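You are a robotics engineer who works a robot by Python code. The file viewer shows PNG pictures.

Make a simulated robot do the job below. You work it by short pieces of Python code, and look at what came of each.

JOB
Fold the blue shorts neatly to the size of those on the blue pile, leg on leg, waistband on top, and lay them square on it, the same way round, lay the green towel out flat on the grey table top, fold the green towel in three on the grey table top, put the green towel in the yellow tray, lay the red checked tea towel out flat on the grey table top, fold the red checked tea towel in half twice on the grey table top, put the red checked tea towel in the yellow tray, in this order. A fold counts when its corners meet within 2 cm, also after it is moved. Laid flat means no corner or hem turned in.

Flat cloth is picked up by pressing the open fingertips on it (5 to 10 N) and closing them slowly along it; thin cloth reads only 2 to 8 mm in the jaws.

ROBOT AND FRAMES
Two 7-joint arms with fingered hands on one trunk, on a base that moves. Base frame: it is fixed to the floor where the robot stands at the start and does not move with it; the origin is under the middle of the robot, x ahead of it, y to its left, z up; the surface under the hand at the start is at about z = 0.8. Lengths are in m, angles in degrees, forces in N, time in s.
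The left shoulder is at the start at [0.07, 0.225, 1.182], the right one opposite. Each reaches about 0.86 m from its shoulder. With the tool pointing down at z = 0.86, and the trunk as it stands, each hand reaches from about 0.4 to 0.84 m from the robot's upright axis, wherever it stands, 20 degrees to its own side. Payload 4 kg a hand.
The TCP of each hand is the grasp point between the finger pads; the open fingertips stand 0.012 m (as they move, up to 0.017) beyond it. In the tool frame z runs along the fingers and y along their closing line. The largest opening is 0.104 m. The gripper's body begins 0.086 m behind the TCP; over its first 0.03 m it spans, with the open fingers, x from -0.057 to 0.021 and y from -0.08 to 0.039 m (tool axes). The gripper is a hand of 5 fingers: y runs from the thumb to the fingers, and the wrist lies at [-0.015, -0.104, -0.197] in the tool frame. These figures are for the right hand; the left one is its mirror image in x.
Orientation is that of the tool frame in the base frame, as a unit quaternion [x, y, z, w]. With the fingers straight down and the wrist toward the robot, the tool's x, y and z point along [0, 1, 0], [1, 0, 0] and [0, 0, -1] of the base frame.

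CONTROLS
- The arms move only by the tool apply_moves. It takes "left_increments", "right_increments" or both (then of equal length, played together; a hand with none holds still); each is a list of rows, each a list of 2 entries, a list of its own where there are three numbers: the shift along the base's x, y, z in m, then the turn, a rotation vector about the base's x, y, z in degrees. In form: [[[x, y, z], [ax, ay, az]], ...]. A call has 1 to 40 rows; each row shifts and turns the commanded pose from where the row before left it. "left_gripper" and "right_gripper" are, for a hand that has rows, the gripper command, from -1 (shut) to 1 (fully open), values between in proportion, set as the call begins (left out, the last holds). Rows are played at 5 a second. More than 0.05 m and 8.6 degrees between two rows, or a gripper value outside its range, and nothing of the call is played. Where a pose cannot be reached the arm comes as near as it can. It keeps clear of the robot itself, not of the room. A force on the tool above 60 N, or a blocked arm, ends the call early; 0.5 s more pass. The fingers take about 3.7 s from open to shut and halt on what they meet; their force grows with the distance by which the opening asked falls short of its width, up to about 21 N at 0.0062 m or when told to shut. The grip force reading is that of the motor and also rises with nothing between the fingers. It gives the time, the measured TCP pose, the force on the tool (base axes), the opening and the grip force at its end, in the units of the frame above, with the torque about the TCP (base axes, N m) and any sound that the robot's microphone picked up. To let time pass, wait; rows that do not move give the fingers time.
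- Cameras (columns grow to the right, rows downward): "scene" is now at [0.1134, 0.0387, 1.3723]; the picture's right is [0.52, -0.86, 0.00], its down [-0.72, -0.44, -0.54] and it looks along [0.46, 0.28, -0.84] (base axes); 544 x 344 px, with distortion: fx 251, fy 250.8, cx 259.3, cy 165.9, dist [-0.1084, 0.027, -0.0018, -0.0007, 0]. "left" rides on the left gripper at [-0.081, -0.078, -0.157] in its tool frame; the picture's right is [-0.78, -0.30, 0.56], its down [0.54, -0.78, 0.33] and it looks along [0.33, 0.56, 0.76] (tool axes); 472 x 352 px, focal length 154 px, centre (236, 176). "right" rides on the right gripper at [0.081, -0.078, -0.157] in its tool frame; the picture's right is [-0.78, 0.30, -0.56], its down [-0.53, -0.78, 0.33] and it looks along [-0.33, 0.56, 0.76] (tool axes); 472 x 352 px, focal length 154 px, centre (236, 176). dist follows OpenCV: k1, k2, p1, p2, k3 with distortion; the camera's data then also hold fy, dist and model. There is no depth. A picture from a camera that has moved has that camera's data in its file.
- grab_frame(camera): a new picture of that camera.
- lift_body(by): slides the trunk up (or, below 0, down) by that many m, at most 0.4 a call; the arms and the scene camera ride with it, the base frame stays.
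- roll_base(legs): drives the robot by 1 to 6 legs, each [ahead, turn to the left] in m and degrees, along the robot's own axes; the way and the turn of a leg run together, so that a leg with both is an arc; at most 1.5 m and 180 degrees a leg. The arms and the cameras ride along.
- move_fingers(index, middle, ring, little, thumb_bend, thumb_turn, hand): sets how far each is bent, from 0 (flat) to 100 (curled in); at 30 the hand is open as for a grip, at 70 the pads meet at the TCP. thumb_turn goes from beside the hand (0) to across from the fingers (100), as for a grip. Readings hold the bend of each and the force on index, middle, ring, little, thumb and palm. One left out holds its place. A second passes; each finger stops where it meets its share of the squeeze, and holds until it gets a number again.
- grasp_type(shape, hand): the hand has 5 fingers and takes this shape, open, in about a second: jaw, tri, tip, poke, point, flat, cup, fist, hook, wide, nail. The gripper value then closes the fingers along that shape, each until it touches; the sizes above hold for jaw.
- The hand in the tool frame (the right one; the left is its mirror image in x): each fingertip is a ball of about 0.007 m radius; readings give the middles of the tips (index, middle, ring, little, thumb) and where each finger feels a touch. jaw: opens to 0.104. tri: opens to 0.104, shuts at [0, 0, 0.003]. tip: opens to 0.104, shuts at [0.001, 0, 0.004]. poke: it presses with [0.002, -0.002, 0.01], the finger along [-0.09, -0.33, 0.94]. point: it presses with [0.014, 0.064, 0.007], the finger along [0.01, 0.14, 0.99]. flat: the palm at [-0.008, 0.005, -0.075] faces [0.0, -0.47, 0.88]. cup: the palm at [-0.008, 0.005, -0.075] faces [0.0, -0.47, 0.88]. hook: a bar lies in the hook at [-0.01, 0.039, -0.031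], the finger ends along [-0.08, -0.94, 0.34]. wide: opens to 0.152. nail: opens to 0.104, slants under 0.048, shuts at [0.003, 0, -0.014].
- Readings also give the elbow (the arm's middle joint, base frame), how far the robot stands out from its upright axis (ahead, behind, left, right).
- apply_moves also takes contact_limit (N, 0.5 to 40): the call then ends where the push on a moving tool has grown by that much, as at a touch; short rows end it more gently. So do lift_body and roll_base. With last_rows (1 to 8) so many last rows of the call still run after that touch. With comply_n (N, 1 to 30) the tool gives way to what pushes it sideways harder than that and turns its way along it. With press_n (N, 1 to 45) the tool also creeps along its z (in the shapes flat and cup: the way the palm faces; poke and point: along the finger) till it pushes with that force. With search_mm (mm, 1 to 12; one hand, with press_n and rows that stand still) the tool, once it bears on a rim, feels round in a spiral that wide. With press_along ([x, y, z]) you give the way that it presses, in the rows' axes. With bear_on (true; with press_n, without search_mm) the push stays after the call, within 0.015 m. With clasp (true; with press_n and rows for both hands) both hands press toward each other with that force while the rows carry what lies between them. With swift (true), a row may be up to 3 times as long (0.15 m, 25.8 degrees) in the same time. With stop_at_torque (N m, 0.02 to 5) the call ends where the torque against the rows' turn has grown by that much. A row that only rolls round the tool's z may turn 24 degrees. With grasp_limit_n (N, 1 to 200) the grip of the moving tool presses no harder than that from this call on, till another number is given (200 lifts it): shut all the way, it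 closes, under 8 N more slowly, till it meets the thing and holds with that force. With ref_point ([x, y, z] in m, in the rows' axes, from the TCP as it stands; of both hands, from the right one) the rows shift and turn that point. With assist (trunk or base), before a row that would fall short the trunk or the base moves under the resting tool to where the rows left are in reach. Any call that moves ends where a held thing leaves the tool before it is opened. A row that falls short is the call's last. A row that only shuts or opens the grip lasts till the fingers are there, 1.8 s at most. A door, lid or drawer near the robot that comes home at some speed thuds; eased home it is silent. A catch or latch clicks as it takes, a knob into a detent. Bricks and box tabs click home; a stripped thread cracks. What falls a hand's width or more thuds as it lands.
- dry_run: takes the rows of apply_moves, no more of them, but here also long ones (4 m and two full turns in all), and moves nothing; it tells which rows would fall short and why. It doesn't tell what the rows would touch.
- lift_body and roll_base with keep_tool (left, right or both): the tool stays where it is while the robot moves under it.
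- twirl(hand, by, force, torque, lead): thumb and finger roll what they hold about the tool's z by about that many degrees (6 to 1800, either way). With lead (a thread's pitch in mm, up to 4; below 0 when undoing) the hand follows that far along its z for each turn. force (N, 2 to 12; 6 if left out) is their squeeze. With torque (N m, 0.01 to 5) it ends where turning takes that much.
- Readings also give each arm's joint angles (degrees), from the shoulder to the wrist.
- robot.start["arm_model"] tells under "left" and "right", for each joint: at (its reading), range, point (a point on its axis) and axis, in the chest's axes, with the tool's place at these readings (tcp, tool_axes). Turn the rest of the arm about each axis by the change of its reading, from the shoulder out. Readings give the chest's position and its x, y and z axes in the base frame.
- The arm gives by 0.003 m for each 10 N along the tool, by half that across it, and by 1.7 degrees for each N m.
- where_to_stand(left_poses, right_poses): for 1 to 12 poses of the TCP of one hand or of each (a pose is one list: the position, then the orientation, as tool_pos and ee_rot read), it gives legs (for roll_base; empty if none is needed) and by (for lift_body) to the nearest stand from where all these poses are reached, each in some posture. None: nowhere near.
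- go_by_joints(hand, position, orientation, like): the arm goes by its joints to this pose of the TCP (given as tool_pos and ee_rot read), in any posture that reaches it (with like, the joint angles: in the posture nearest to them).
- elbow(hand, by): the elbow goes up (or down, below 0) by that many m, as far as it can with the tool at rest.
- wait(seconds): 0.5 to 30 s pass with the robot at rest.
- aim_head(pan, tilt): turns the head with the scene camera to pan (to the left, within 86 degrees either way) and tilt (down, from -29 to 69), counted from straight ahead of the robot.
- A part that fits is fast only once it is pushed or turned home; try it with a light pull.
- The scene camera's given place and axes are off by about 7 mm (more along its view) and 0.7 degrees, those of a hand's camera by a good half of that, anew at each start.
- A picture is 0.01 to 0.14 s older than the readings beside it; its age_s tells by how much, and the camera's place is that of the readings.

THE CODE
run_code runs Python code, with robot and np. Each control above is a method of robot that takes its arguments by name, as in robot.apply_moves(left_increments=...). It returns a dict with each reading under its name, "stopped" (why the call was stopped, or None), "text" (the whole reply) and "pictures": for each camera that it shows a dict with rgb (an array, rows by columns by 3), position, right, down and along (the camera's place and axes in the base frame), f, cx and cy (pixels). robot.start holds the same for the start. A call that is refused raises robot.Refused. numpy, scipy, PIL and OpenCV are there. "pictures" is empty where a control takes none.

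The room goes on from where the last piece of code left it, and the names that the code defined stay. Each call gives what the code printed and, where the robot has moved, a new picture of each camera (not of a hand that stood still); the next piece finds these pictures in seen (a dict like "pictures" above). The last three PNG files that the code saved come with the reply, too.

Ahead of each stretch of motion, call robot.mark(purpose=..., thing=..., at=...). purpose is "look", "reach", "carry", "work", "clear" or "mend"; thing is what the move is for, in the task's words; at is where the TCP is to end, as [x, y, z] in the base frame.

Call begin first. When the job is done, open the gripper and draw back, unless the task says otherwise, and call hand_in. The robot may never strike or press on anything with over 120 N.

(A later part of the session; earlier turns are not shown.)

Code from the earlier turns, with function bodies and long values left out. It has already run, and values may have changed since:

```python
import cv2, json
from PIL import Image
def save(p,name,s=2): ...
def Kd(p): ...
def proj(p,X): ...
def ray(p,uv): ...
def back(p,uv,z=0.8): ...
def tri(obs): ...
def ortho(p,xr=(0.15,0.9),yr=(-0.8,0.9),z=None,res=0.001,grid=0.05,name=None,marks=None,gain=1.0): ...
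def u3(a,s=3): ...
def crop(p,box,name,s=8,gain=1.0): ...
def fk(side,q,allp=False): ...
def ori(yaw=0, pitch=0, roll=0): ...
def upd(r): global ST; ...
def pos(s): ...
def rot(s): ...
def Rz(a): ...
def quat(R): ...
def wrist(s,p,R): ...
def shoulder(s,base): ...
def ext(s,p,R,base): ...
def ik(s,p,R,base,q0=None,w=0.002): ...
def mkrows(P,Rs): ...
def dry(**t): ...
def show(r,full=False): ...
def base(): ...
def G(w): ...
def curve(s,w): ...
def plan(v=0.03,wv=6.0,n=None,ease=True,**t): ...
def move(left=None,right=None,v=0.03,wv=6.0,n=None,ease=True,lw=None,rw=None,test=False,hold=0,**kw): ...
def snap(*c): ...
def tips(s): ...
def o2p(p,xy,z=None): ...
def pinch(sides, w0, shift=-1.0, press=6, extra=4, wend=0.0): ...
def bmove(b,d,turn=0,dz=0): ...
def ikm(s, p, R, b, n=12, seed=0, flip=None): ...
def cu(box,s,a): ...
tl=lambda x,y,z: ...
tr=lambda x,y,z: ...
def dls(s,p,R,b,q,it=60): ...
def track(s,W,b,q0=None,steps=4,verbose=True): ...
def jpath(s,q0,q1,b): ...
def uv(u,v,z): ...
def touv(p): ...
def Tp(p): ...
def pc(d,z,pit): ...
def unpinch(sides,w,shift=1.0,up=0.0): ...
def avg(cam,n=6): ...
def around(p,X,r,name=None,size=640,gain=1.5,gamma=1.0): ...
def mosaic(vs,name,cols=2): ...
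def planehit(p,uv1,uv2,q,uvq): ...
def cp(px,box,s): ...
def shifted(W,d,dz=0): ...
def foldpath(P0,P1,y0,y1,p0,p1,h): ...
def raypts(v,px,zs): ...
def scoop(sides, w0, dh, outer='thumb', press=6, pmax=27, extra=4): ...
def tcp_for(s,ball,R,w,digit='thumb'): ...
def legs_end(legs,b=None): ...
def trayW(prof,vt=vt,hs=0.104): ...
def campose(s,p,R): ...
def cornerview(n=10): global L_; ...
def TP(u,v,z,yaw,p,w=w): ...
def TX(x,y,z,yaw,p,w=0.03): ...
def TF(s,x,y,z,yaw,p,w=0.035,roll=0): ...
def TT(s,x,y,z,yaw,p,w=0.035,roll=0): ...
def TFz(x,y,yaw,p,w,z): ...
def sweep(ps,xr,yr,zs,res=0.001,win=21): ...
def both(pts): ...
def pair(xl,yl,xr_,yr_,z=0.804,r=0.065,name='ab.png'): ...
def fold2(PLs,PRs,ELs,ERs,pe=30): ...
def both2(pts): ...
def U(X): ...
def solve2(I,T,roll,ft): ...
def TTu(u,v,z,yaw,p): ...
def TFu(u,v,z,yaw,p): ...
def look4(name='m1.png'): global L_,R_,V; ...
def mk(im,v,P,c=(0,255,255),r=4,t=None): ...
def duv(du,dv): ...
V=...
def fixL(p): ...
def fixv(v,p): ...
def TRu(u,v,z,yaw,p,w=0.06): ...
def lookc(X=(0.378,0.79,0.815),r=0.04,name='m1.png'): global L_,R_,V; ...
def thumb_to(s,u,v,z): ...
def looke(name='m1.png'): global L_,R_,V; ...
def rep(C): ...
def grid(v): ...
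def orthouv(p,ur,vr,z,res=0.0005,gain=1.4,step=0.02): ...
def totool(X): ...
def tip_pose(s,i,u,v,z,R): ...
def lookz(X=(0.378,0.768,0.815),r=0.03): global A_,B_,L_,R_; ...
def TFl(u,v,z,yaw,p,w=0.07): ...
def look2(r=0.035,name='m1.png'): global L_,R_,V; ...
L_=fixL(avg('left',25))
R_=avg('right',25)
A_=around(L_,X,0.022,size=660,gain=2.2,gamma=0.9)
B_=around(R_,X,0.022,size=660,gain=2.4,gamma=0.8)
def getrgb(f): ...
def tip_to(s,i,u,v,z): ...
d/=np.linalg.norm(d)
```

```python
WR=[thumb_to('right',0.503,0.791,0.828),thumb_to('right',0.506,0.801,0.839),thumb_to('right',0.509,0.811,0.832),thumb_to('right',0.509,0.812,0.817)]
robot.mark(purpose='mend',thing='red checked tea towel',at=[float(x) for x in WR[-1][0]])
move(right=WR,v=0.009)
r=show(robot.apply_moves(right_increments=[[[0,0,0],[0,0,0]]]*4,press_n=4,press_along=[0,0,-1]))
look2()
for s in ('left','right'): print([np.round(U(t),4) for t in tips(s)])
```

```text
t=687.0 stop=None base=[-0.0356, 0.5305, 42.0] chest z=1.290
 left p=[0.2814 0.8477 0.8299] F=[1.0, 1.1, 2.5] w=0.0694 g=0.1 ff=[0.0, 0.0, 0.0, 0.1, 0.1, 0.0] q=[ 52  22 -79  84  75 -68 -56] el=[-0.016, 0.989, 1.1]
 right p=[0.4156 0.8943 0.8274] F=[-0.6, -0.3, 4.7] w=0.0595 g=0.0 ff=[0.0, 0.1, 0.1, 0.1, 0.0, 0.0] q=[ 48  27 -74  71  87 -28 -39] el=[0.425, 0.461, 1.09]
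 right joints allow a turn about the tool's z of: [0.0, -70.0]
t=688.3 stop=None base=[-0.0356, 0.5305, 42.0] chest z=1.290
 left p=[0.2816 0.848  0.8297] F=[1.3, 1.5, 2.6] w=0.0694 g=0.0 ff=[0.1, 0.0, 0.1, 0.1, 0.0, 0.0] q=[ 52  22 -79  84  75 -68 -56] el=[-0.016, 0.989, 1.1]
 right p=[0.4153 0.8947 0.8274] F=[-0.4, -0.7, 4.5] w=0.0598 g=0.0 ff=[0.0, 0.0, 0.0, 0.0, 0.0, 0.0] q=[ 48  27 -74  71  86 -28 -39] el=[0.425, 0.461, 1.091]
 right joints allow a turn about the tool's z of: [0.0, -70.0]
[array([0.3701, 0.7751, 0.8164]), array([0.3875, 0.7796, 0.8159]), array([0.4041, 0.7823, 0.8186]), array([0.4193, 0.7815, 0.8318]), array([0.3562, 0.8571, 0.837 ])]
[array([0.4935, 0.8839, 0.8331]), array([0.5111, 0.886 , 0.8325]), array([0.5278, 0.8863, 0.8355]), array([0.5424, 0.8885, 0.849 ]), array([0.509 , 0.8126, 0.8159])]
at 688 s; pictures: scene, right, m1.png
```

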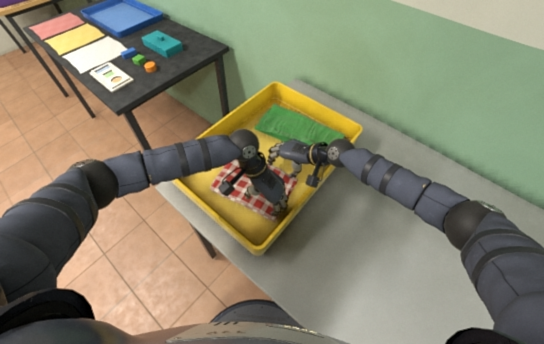

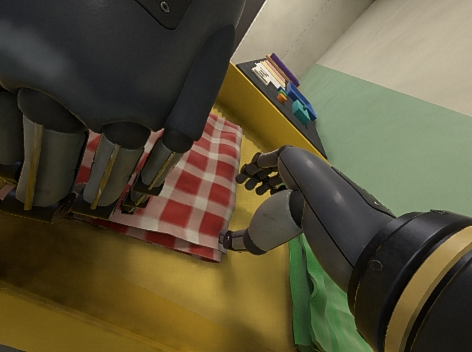

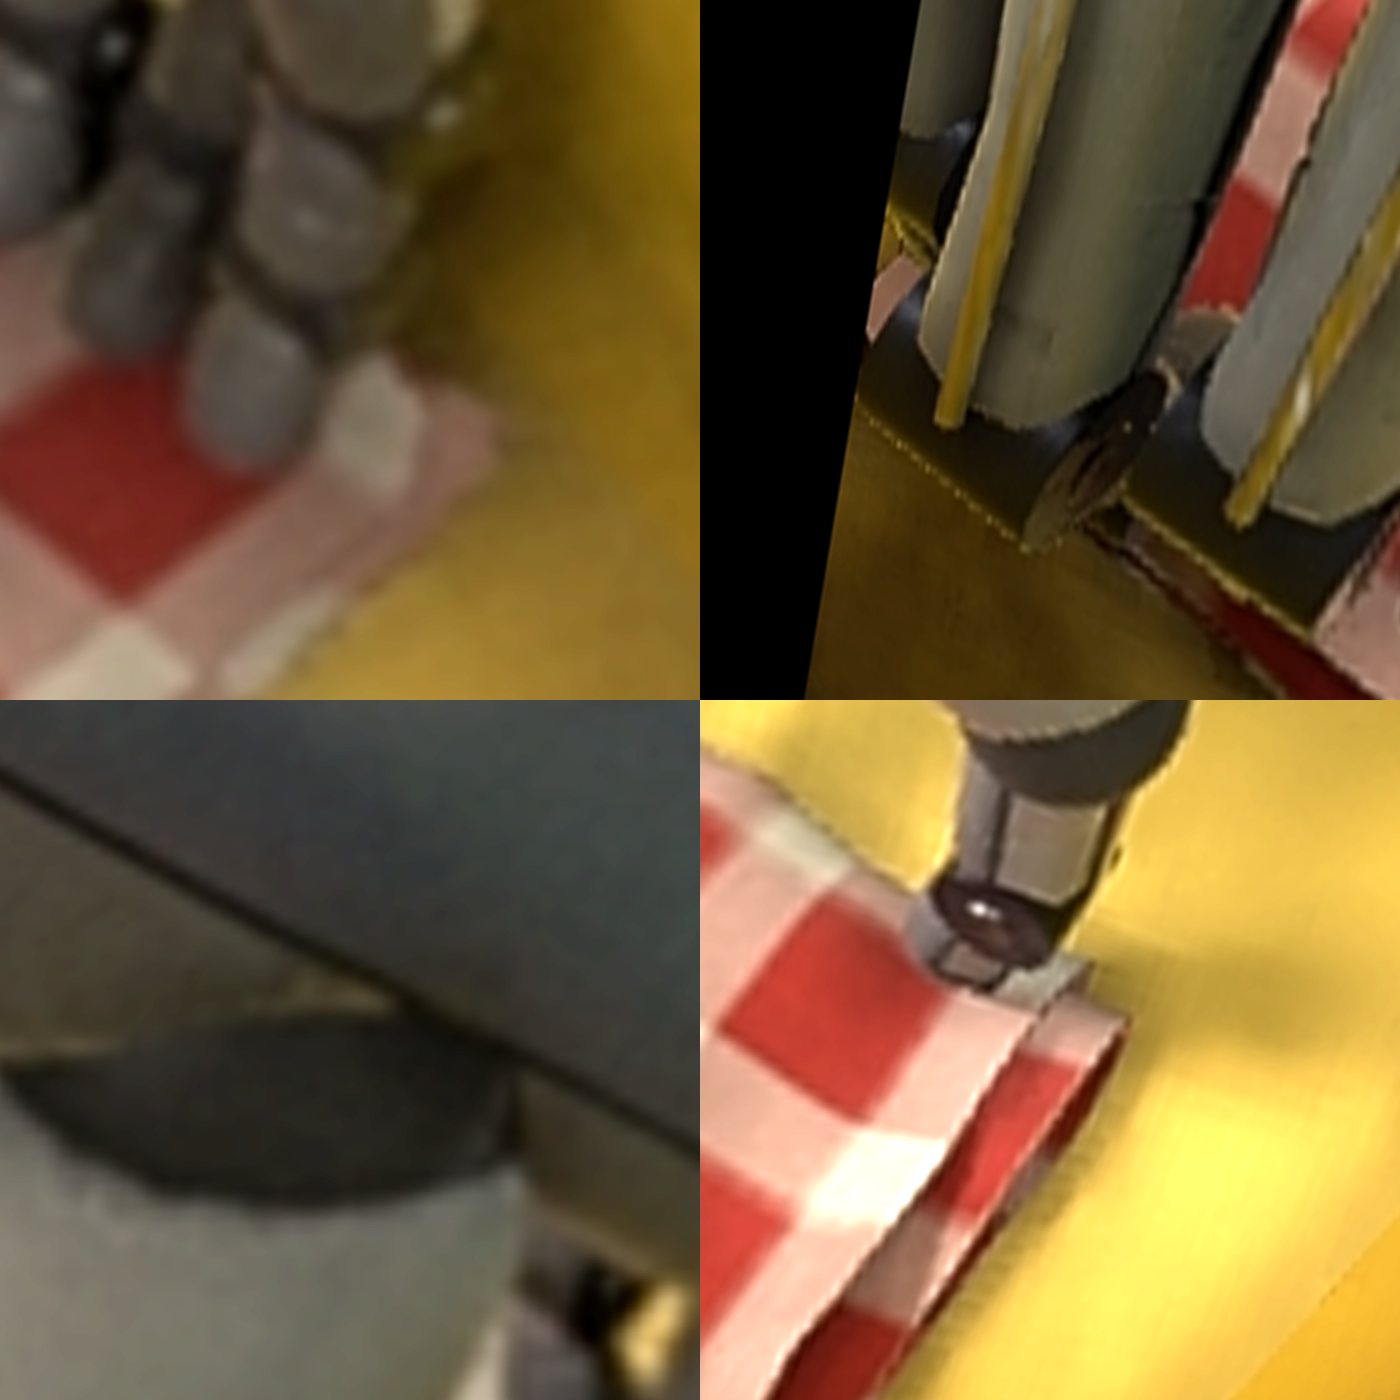

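```python
WR=[thumb_to('right',0.509,0.812,0.83),thumb_to('right',0.503,0.80,0.855)]
WL=[tip_to('left',0,0.3705,0.7755,0.83),tip_to('left',0,0.372,0.82,0.856)]
robot.mark(purpose='clear',thing='red checked tea towel',at=[float(x) for x in WL[-1][0]])
move(right=WR,left=WL,n=8,hold=1)
lookz(X=(0.368,0.76,0.815),r=0.028)
for s in ('left','right'): print([np.round(U(t),4) for t in tips(s)])
```

```text
t=690.2 stop=None base=[-0.0356, 0.5305, 42.0] chest z=1.290
 left p=[0.2797 0.8938 0.8684] F=[1.2, 1.7, -0.5] w=0.0699 g=0.0 ff=[0.1, 0.0, 0.0, 0.0, 0.0, 0.1] q=[ 56  26 -76  85  80 -73 -59] el=[-0.027, 1.009, 1.122]
 right p=[0.411  0.8818 0.8637] F=[0.7, 1.2, -0.5] w=0.0598 g=0.1 ff=[0.0, 0.1, 0.0, 0.0, 0.0, 0.1] q=[ 50  32 -74  81  80 -29 -28] el=[0.44, 0.439, 1.106]
 left joints allow a turn about the tool's z of: [130.0, -170.0] | right joints allow a turn about the tool's z of: [0.0, -140.0]
[array([0.3728, 0.8208, 0.855 ]), array([0.3902, 0.8254, 0.8545]), array([0.4068, 0.828 , 0.8572]), array([0.4221, 0.8272, 0.8703]), array([0.3591, 0.9028, 0.8758])]
[array([0.4879, 0.8715, 0.8696]), array([0.5055, 0.8735, 0.8689]), array([0.5222, 0.8739, 0.8719]), array([0.5369, 0.876 , 0.8853]), array([0.5034, 0.8002, 0.8521])]
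at 690 s; pictures: scene, right, left, z.png
```

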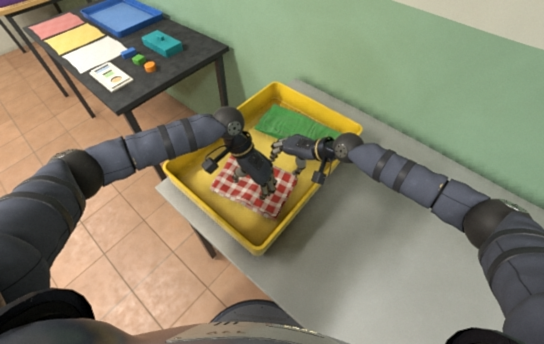

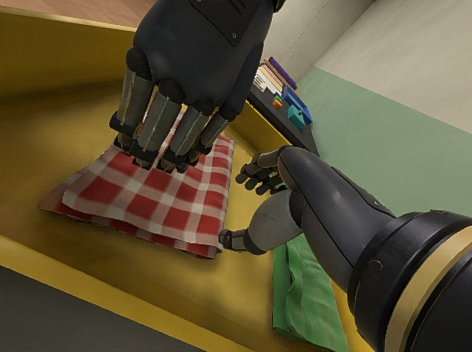

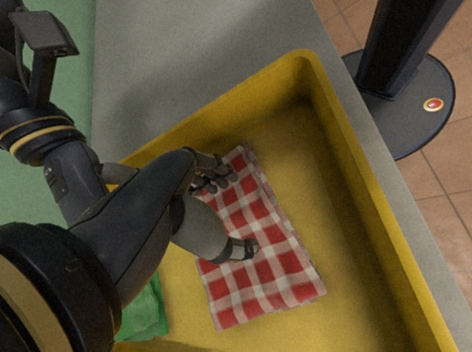

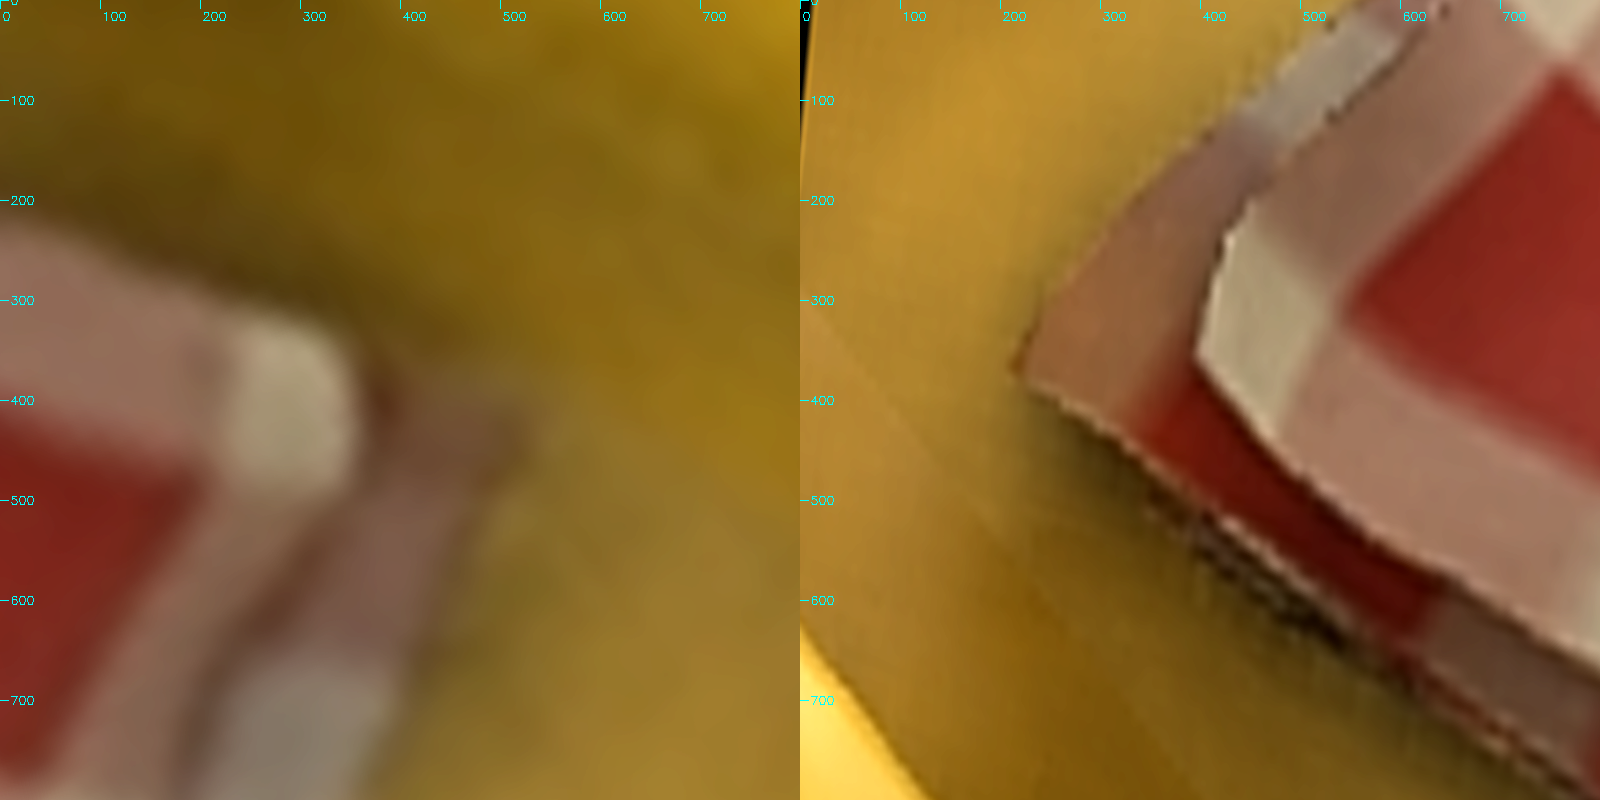

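```python
C={}
for nm,a,b in [('c',(550,385),(213,372)),('d',(340,340),(395,358))]:
    X,e=tri([(A_,a),(B_,b)]); C[nm]=U(X); print(e)
C['a']=U(back(B_,[(345,512)],0.807)[0])
rep(C)
S_=avg('scene',16)
v1=around(L_,np.array(uv(0.40,0.89,0.815)),0.16,size=700,gain=1.6)
v2=around(L_,np.array(uv(0.33,0.985,0.812)),0.045,size=700,gain=1.7)
v3=around(R_,np.array(uv(0.43,0.79,0.815)),0.1,size=700,gain=1.7)
v4=around(S_,np.array(uv(0.375,0.77,0.815)),0.05,size=700,gain=1.3)
mosaic([v1,v2,v3,v4],'m1.png')
```

```text
[np.float64(0.001315322697394397), np.float64(0.0013153226973943205)]
[np.float64(0.0021451926461318904), np.float64(0.0021451926461318097)]
c [0.3595 0.752  0.8149]
d [0.3698 0.7613 0.8228]
a [0.3701 0.754  0.807 ]
cd plan 1.4 3D 1.6 | ca plan 1.1 3D 1.3 | da plan 0.7 3D 1.7 |
at 690 s; pictures: m1.png
```

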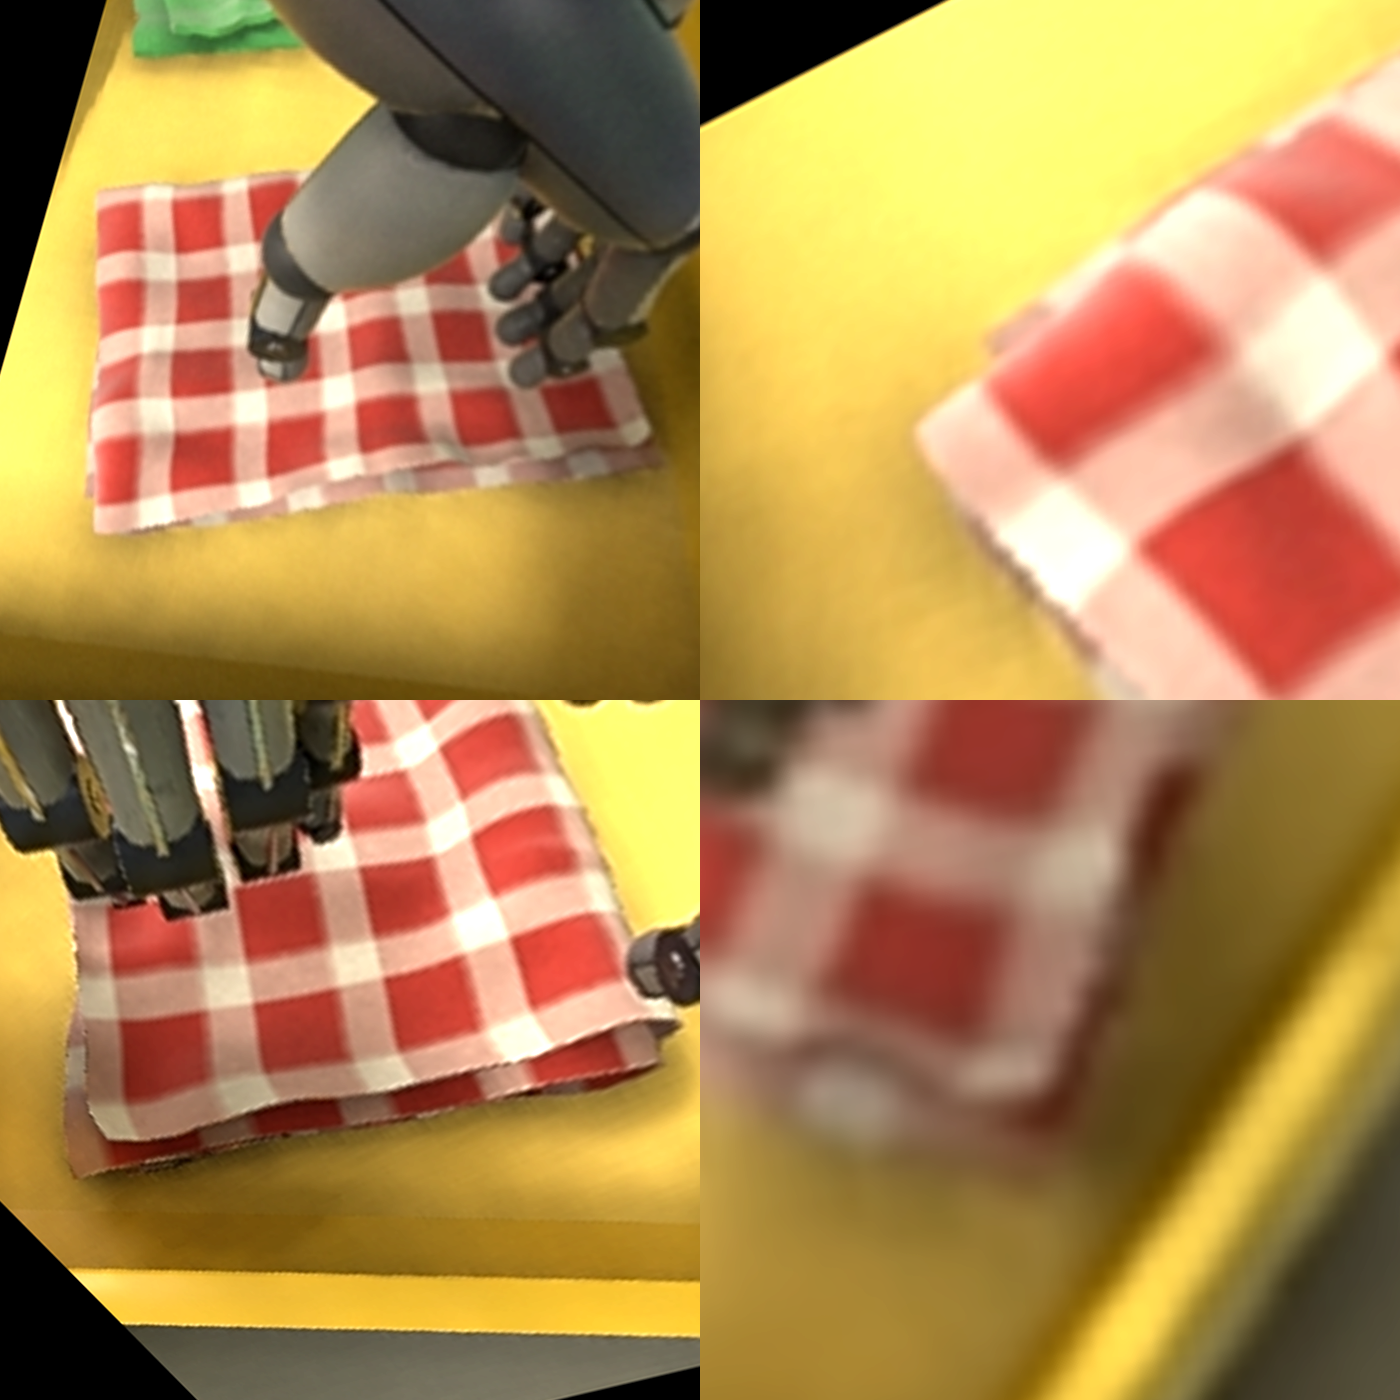

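```python
for z in (0.807,0.809): print('lower',np.round(U(back(v2,[(286,336)],z)[0]),4))
for z in (0.809,0.812,0.815): print('flap',np.round(U(back(v2,[(214,430)],z)[0]),4))
v5=around(S_,np.array(uv(0.325,0.985,0.812)),0.045,size=700,gain=1.3)
Image.fromarray(np.hstack([grid(v2),grid(v5)])).save('z.png')
print(np.round(U(L_['position']),3))
```

```text
lower [0.3244 0.9931 0.807 ]
lower [0.324  0.9921 0.809 ]
flap [0.3102 0.9834 0.809 ]
flap [0.3099 0.9821 0.812 ]
flap [0.3095 0.9807 0.815 ]
[0.281 0.878 1.04 ]
at 690 s; pictures: z.png
```

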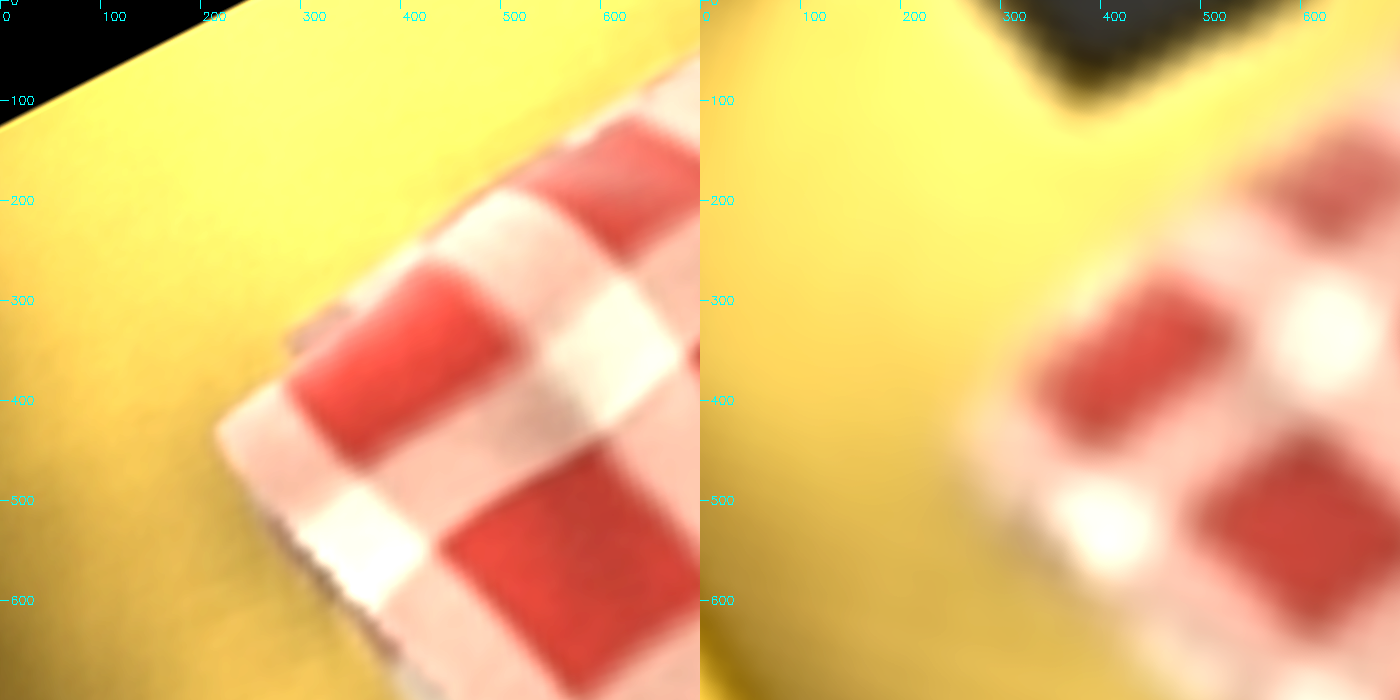

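```python
WL=[TFl(0.365,0.92,0.868,-71,-13,w=0.035),TFl(0.340,0.997,0.84,-72,-12,w=0.035)]
for yaw in (103,92,82):
    WR=[TFu(0.48,0.93,0.868,(103+yaw)/2,0),TFu(0.452,0.998,0.846,yaw,-14)]
    move(right=WR,left=WL,n=14,test=True)
```

```text
14 rows: every row is in reach
14 rows: every row is in reach
14 rows: every row is in reach
at 690 s; pictures: scene
```

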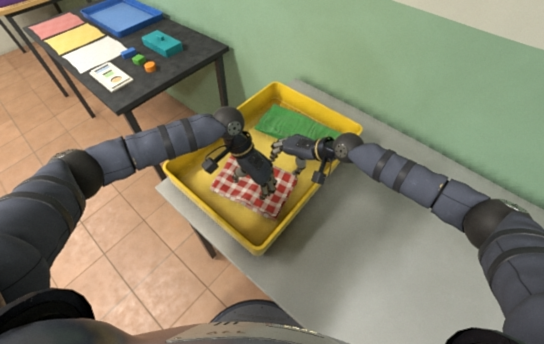

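```python
WR=[TFu(0.48,0.93,0.868,102,0),TFu(0.452,0.998,0.846,100,-14)]
robot.mark(purpose='mend',thing='red checked tea towel',at=[float(x) for x in WL[-1][0]])
move(right=WR,left=WL,n=12,lw=0.035,hold=1)
def lookf(name='m1.png'):
    global L_,R_,V
    L_=avg('left',10);R_=avg('right',10)
    X=np.array(uv(0.335,0.99,0.812))
    V=[around(L_,X,0.04,size=700,gain=1.7),around(R_,X,0.04,size=700,gain=1.6),around(L_,np.array(uv(0.39,0.95,0.812)),0.12,size=700,gain=1.6),around(R_,np.array(uv(0.39,0.97,0.812)),0.11,size=700,gain=1.6)]
    for v in V[:2]:
        im=v['rgb']
        for T in tips('left')[:2]:
            q=proj(v,T)[0]; dd=np.linalg.norm(T-v['position']); cv2.circle(im,(int(q[0]),int(q[1])),int(0.007/dd*v['f']),(0,255,255),1)
            q=proj(v,np.array([T[0],T[1],0.808]))[0]; cv2.circle(im,(int(q[0]),int(q[1])),3,(0,0,255),-1)
    mosaic(V,name)
lookf()
for s in ('left','right'): print([np.round(U(t),4) for t in tips(s)])
```

```text
t=693.2 stop=None base=[-0.0356, 0.5305, 42.0] chest z=1.290
 left p=[0.2268 1.0488 0.8486] F=[2.4, 0.5, 0.4] w=0.0348 g=0.1 ff=[0.0, 0.0, 0.0, 0.0, 0.0, 0.1] q=[ 56  35 -71  66  91 -76 -90] el=[-0.069, 1.031, 1.138]
 right p=[0.3513 1.0039 0.8586] F=[1.0, 1.0, -0.6] w=0.0598 g=0.0 ff=[0.1, 0.0, 0.1, 0.0, 0.0, 0.0] q=[ 65  -8 -82  36  71 -54 -15] el=[0.342, 0.654, 1.154]
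 left joints allow a turn about the tool's z of: [80.0, -210.0] | right joints allow a turn about the tool's z of: [60.0, -10.0]
[array([0.3323, 0.9962, 0.8396]), array([0.3482, 1.0005, 0.8402]), array([0.3658, 1.0024, 0.8433]), array([0.3804, 1.0007, 0.8544]), array([0.3272, 1.0462, 0.8508])]
[array([0.4431, 0.998 , 0.8463]), array([0.4608, 0.9988, 0.846 ]), array([0.4774, 0.9998, 0.8496]), array([0.4916, 1.0075, 0.8614]), array([0.4546, 0.9263, 0.865 ])]
at 693 s; pictures: scene, right, left, m1.png
```

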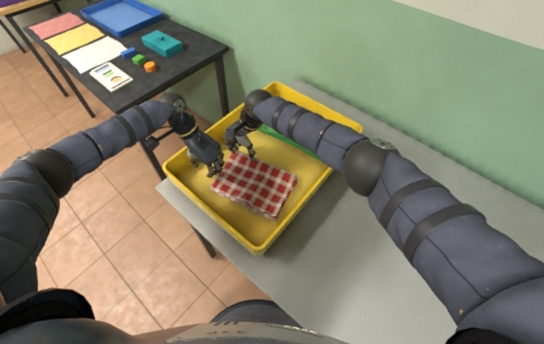

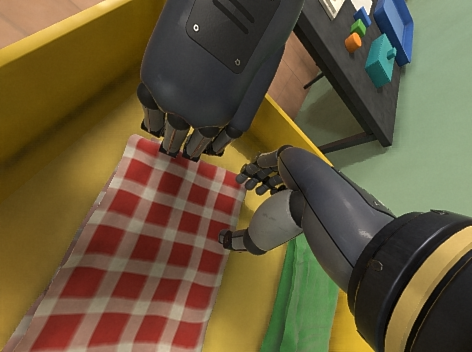

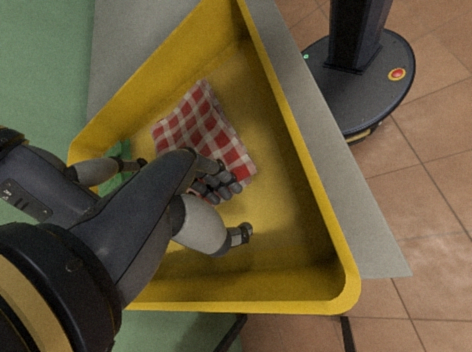

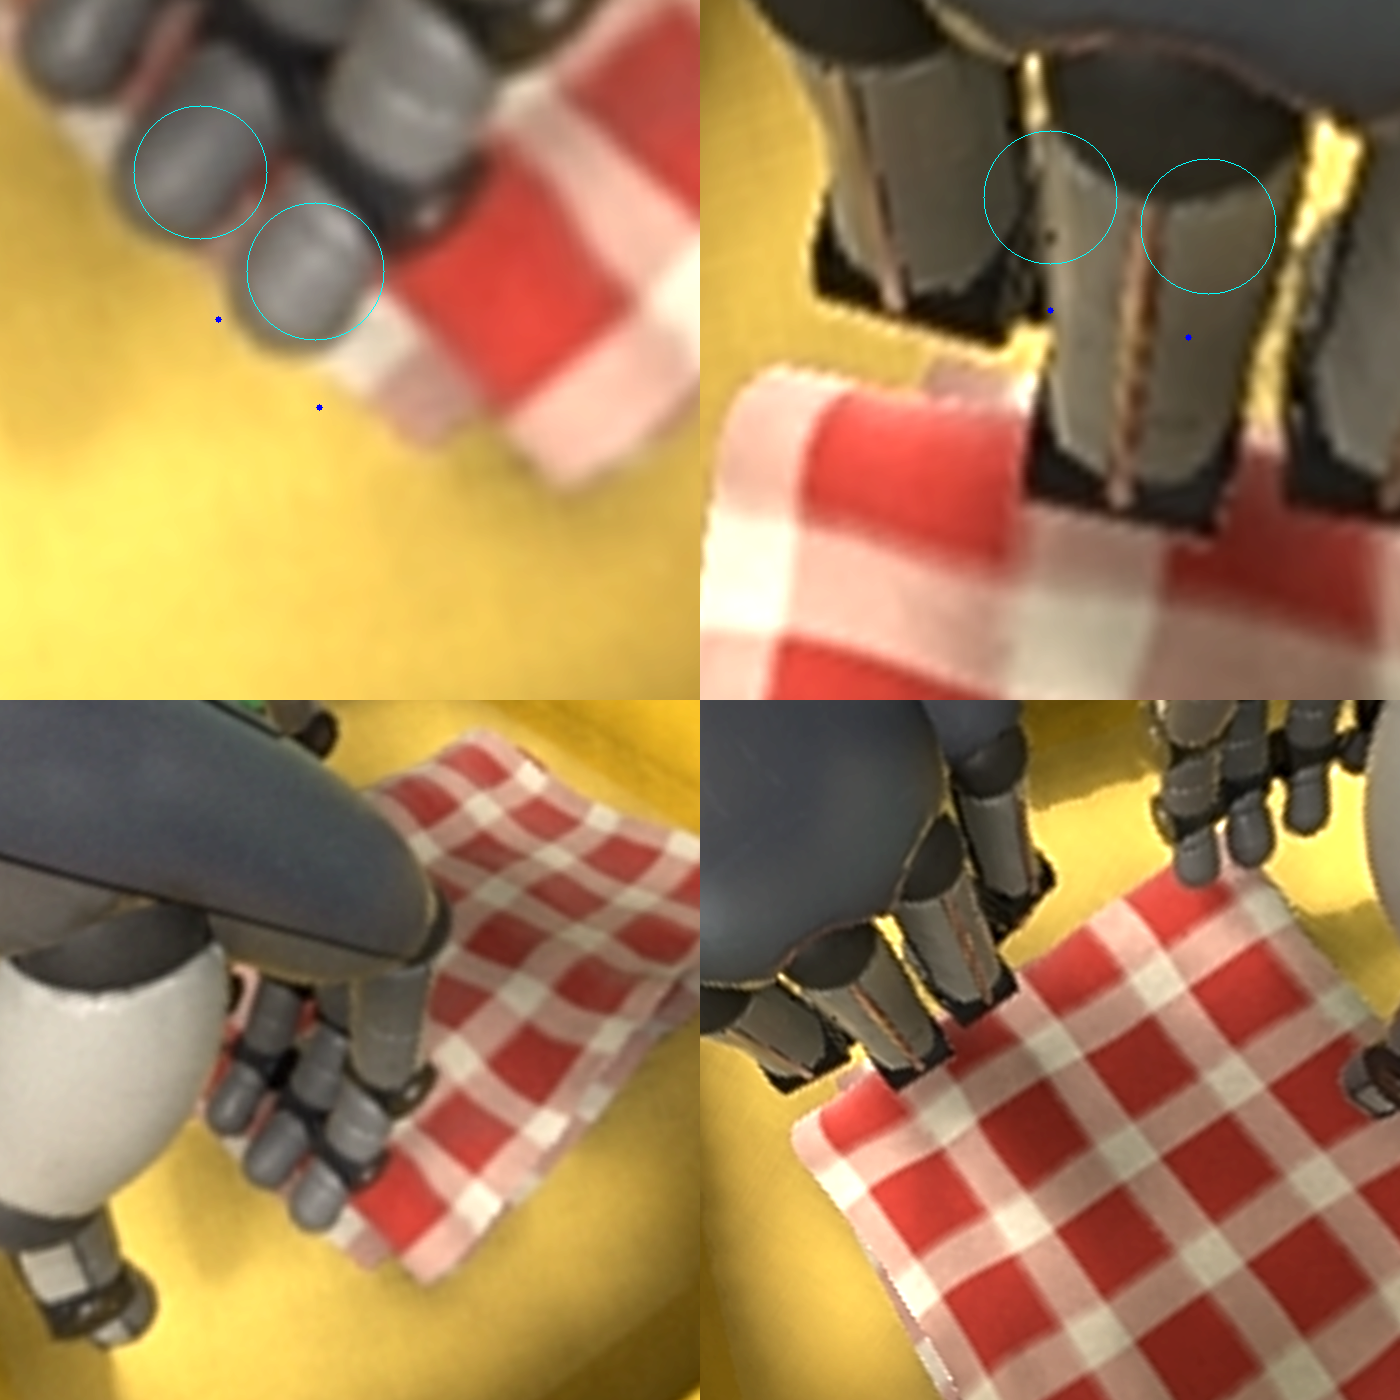

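```python
o=np.array([15,-12])
for nm,px,z in [('lower corner',(430,462),0.808),('lower edge',(320,375),0.808),('lower edge2',(60,112),0.808),('flap corner',(568,492),0.811),('flap edge',(400,280),0.815)]:
    print(nm,np.round(U(back(V[0],[np.array(px)+o],z)[0]),4))
for nm,px,z in [('R lower corner',(228,358),0.808),('R flap corner',(60,372),0.811),('R flap edge',(300,412),0.815)]:
    print(nm,np.round(U(back(V[1],[px],z)[0]),4))
print('R far corner',np.round(U(back(V[3],[(535,165),(430,197)],0.815)[0]),4),np.round(U(back(V[3],[(430,197)],0.815)[0]),4))
```

```text
lower corner [0.3203 0.9867 0.808 ]
lower edge [0.3363 0.9917 0.808 ]
lower edge2 [0.3846 1.0006 0.808 ]
flap corner [0.3082 0.9763 0.811 ]
flap edge [0.339  0.9793 0.815 ]
R lower corner [0.3224 0.9843 0.808 ]
R flap corner [0.3068 0.973  0.811 ]
R flap edge [0.3342 0.9803 0.815 ]
R far corner [0.4689 1.009  0.815 ] [0.4319 1.0097 0.815 ]
at 693 s; pictures: none, as the robot has not moved
```

```python
WL=[tip_to('left',0,0.332,0.9895,0.826),tip_to('left',0,0.332,0.9868,0.8150)]
WR=[tip_to('right',0,0.432,0.992,0.836),tip_to('right',0,0.430,0.991,0.823)]
move(right=WR,left=WL,n=6,test=True)
robot.mark(purpose='mend',thing='red checked tea towel',at=[float(x) for x in WL[-1][0]])
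move(right=WR,left=WL,n=6)
r=show(robot.apply_moves(left_increments=[[[0,0,0],[0,0,0]]]*5,press_n=7,press_along=[0,0,-1]))
lookf()
for s in ('left','right'): print([np.round(U(t),4) for t in tips(s)])
```

```text
6 rows: every row is in reach
t=694.7 stop=None base=[-0.0356, 0.5305, 42.0] chest z=1.290
 left p=[0.2274 1.0403 0.8239] F=[0.5, 1.3, 0.6] w=0.0348 g=0.1 ff=[0.0, 0.0, 0.0, 0.1, 0.0, 0.1] q=[ 54  33 -71  64  90 -74 -91] el=[-0.065, 1.024, 1.126]
 right p=[0.3388 0.9962 0.835 ] F=[0.3, 0.6, 0.4] w=0.0598 g=0.1 ff=[0.0, 0.0, 0.0, 0.0, 0.0, 0.0] q=[ 62  -8 -83  38  69 -52 -13] el=[0.339, 0.648, 1.14]
 left joints allow a turn about the tool's z of: [70.0, -200.0] | right joints allow a turn about the tool's z of: [60.0, -10.0]
t=696.1 stop=None base=[-0.0356, 0.5305, 42.0] chest z=1.290
 left p=[0.228  1.0394 0.8206] F=[0.3, 0.9, 7.0] w=0.0361 g=0.0 ff=[0.0, 0.1, 0.1, 0.0, 0.0, 0.0] q=[ 54  32 -71  64  90 -74 -91] el=[-0.064, 1.023, 1.124]
 right p=[0.3387 0.9957 0.8354] F=[0.9, 0.3, 0.2] w=0.0598 g=0.0 ff=[0.0, 0.1, 0.0, 0.0, 0.0, 0.1] q=[ 62  -8 -83  38  69 -52 -13] el=[0.339, 0.648, 1.14]
 left joints allow a turn about the tool's z of: [70.0, -200.0]
[array([0.3317, 0.9875, 0.813 ]), array([0.3485, 0.991 , 0.8123]), array([0.3661, 0.9929, 0.8154]), array([0.3806, 0.9912, 0.8265]), array([0.3277, 1.0354, 0.8227])]
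[array([0.4298, 0.9912, 0.8232]), array([0.4475, 0.992 , 0.8229]), array([0.464 , 0.993 , 0.8265]), array([0.4783, 1.0006, 0.8383]), array([0.4412, 0.9194, 0.8417])]
at 696 s; pictures: scene, right, left, m1.png
```

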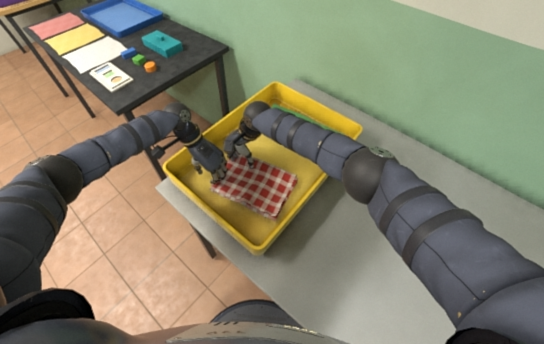

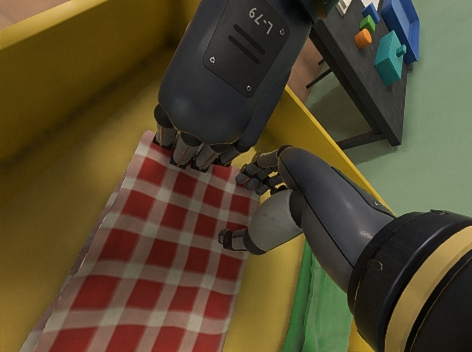

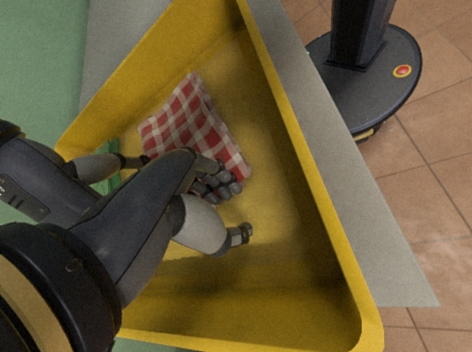

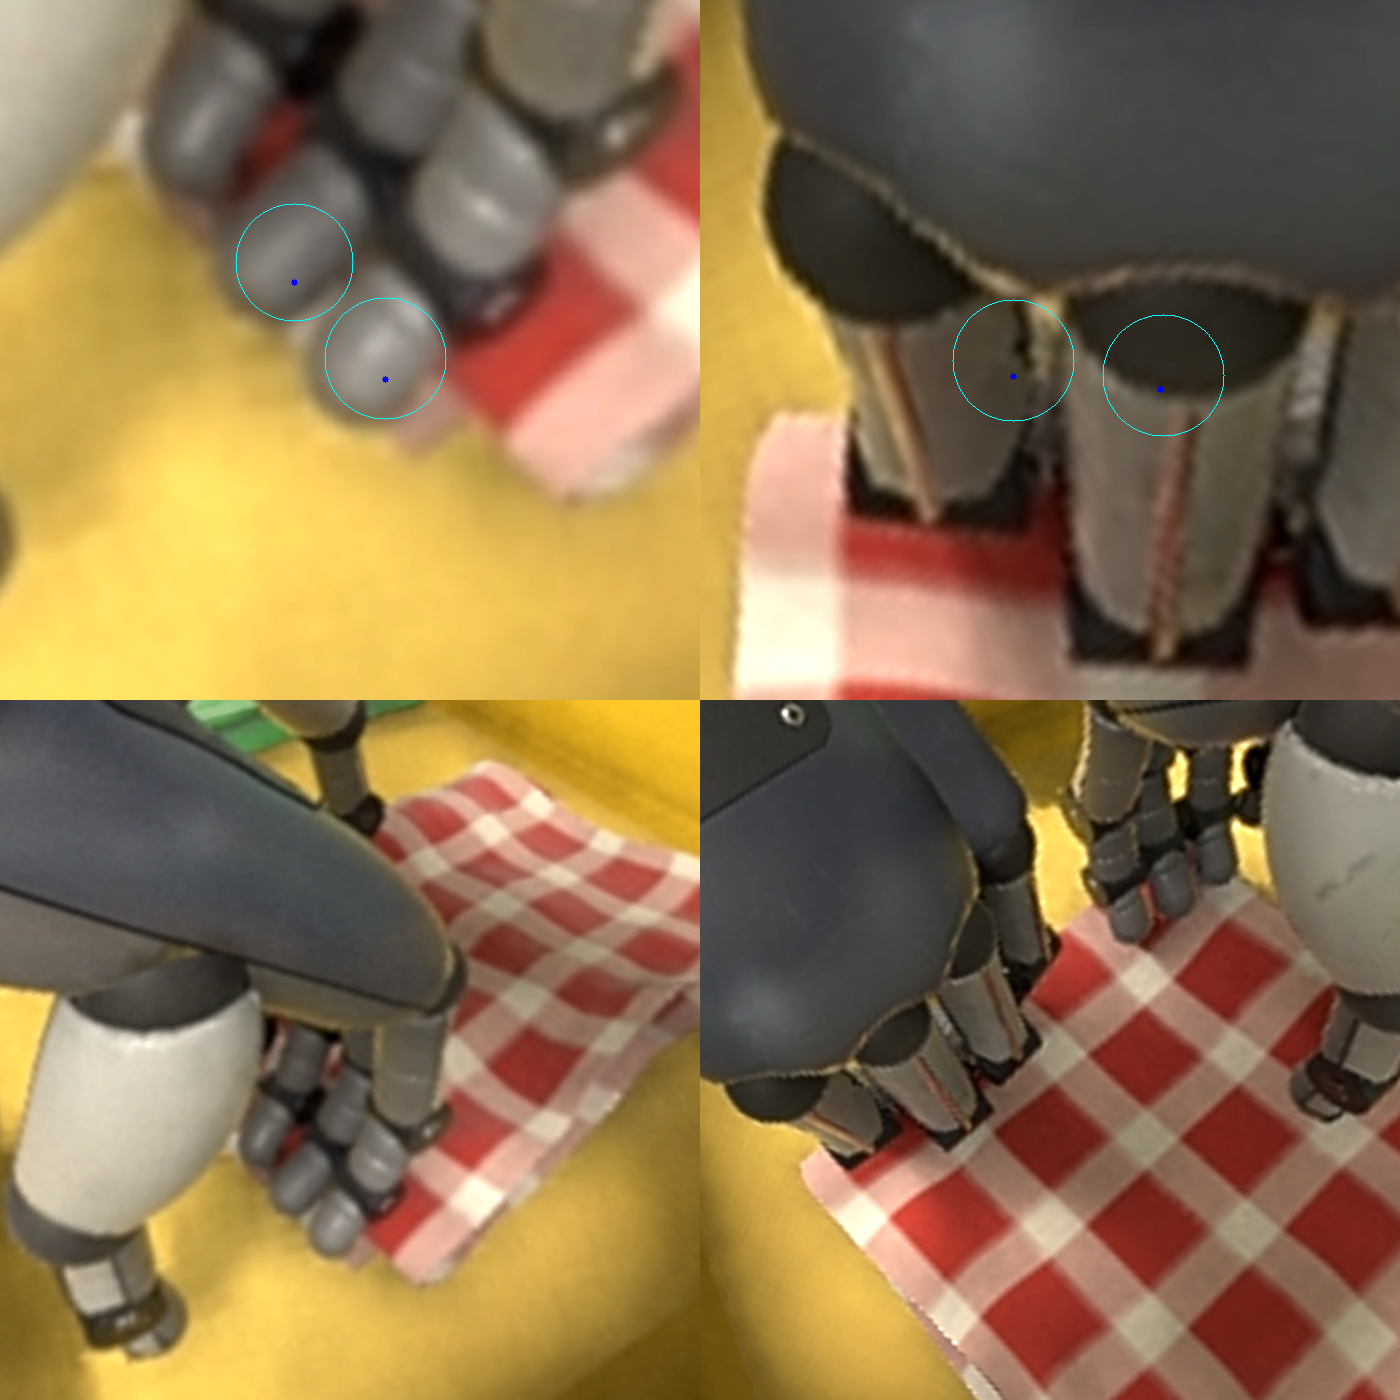

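```python
Vb=V
d=duv(0.97,0.25); d/=np.linalg.norm(d)
robot.mark(purpose='mend',thing='red checked tea towel',at=[float(x) for x in pos('right')+d*0.009-np.array([0,0,0.007])])
r=show(robot.apply_moves(right_increments=[[[0,0,-0.0025],[0,0,0]]]*2+[[[0,0,0],[0,0,0]]]*3+[[list(d*0.0018),[0,0,0]]]*5+[[[0,0,0],[0,0,0]]],press_n=3,press_along=[0,0,-1]))
lookf()
for s in ('left','right'): print([np.round(U(t),4) for t in tips(s)])
```

```text
t=698.8 stop=None base=[-0.0356, 0.5305, 42.0] chest z=1.290
 left p=[0.228  1.0403 0.821 ] F=[0.8, 2.2, 6.7] w=0.0359 g=0.1 ff=[0.0, 0.1, 0.0, 0.0, 0.1, 0.1] q=[ 54  33 -71  64  90 -74 -91] el=[-0.064, 1.023, 1.124]
 right p=[0.3472 0.9991 0.8287] F=[-0.1, 0.7, 0.6] w=0.0598 g=0.2 ff=[0.0, 0.0, 0.0, 0.1, 0.0, 0.0] q=[ 62 -10 -81  32  70 -51 -18] el=[0.329, 0.655, 1.141]
 right joints allow a turn about the tool's z of: [60.0, 0.0]
[array([0.3323, 0.9865, 0.813 ]), array([0.3486, 0.9919, 0.8127]), array([0.3662, 0.9939, 0.8158]), array([0.3808, 0.9922, 0.8269]), array([0.3277, 1.0363, 0.8231])]
[array([0.4386, 0.9937, 0.8165]), array([0.4563, 0.9945, 0.8162]), array([0.4718, 0.9973, 0.8196]), array([0.4871, 1.0031, 0.8316]), array([0.45  , 0.9219, 0.835 ])]
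at 699 s; pictures: scene, right, m1.png
```

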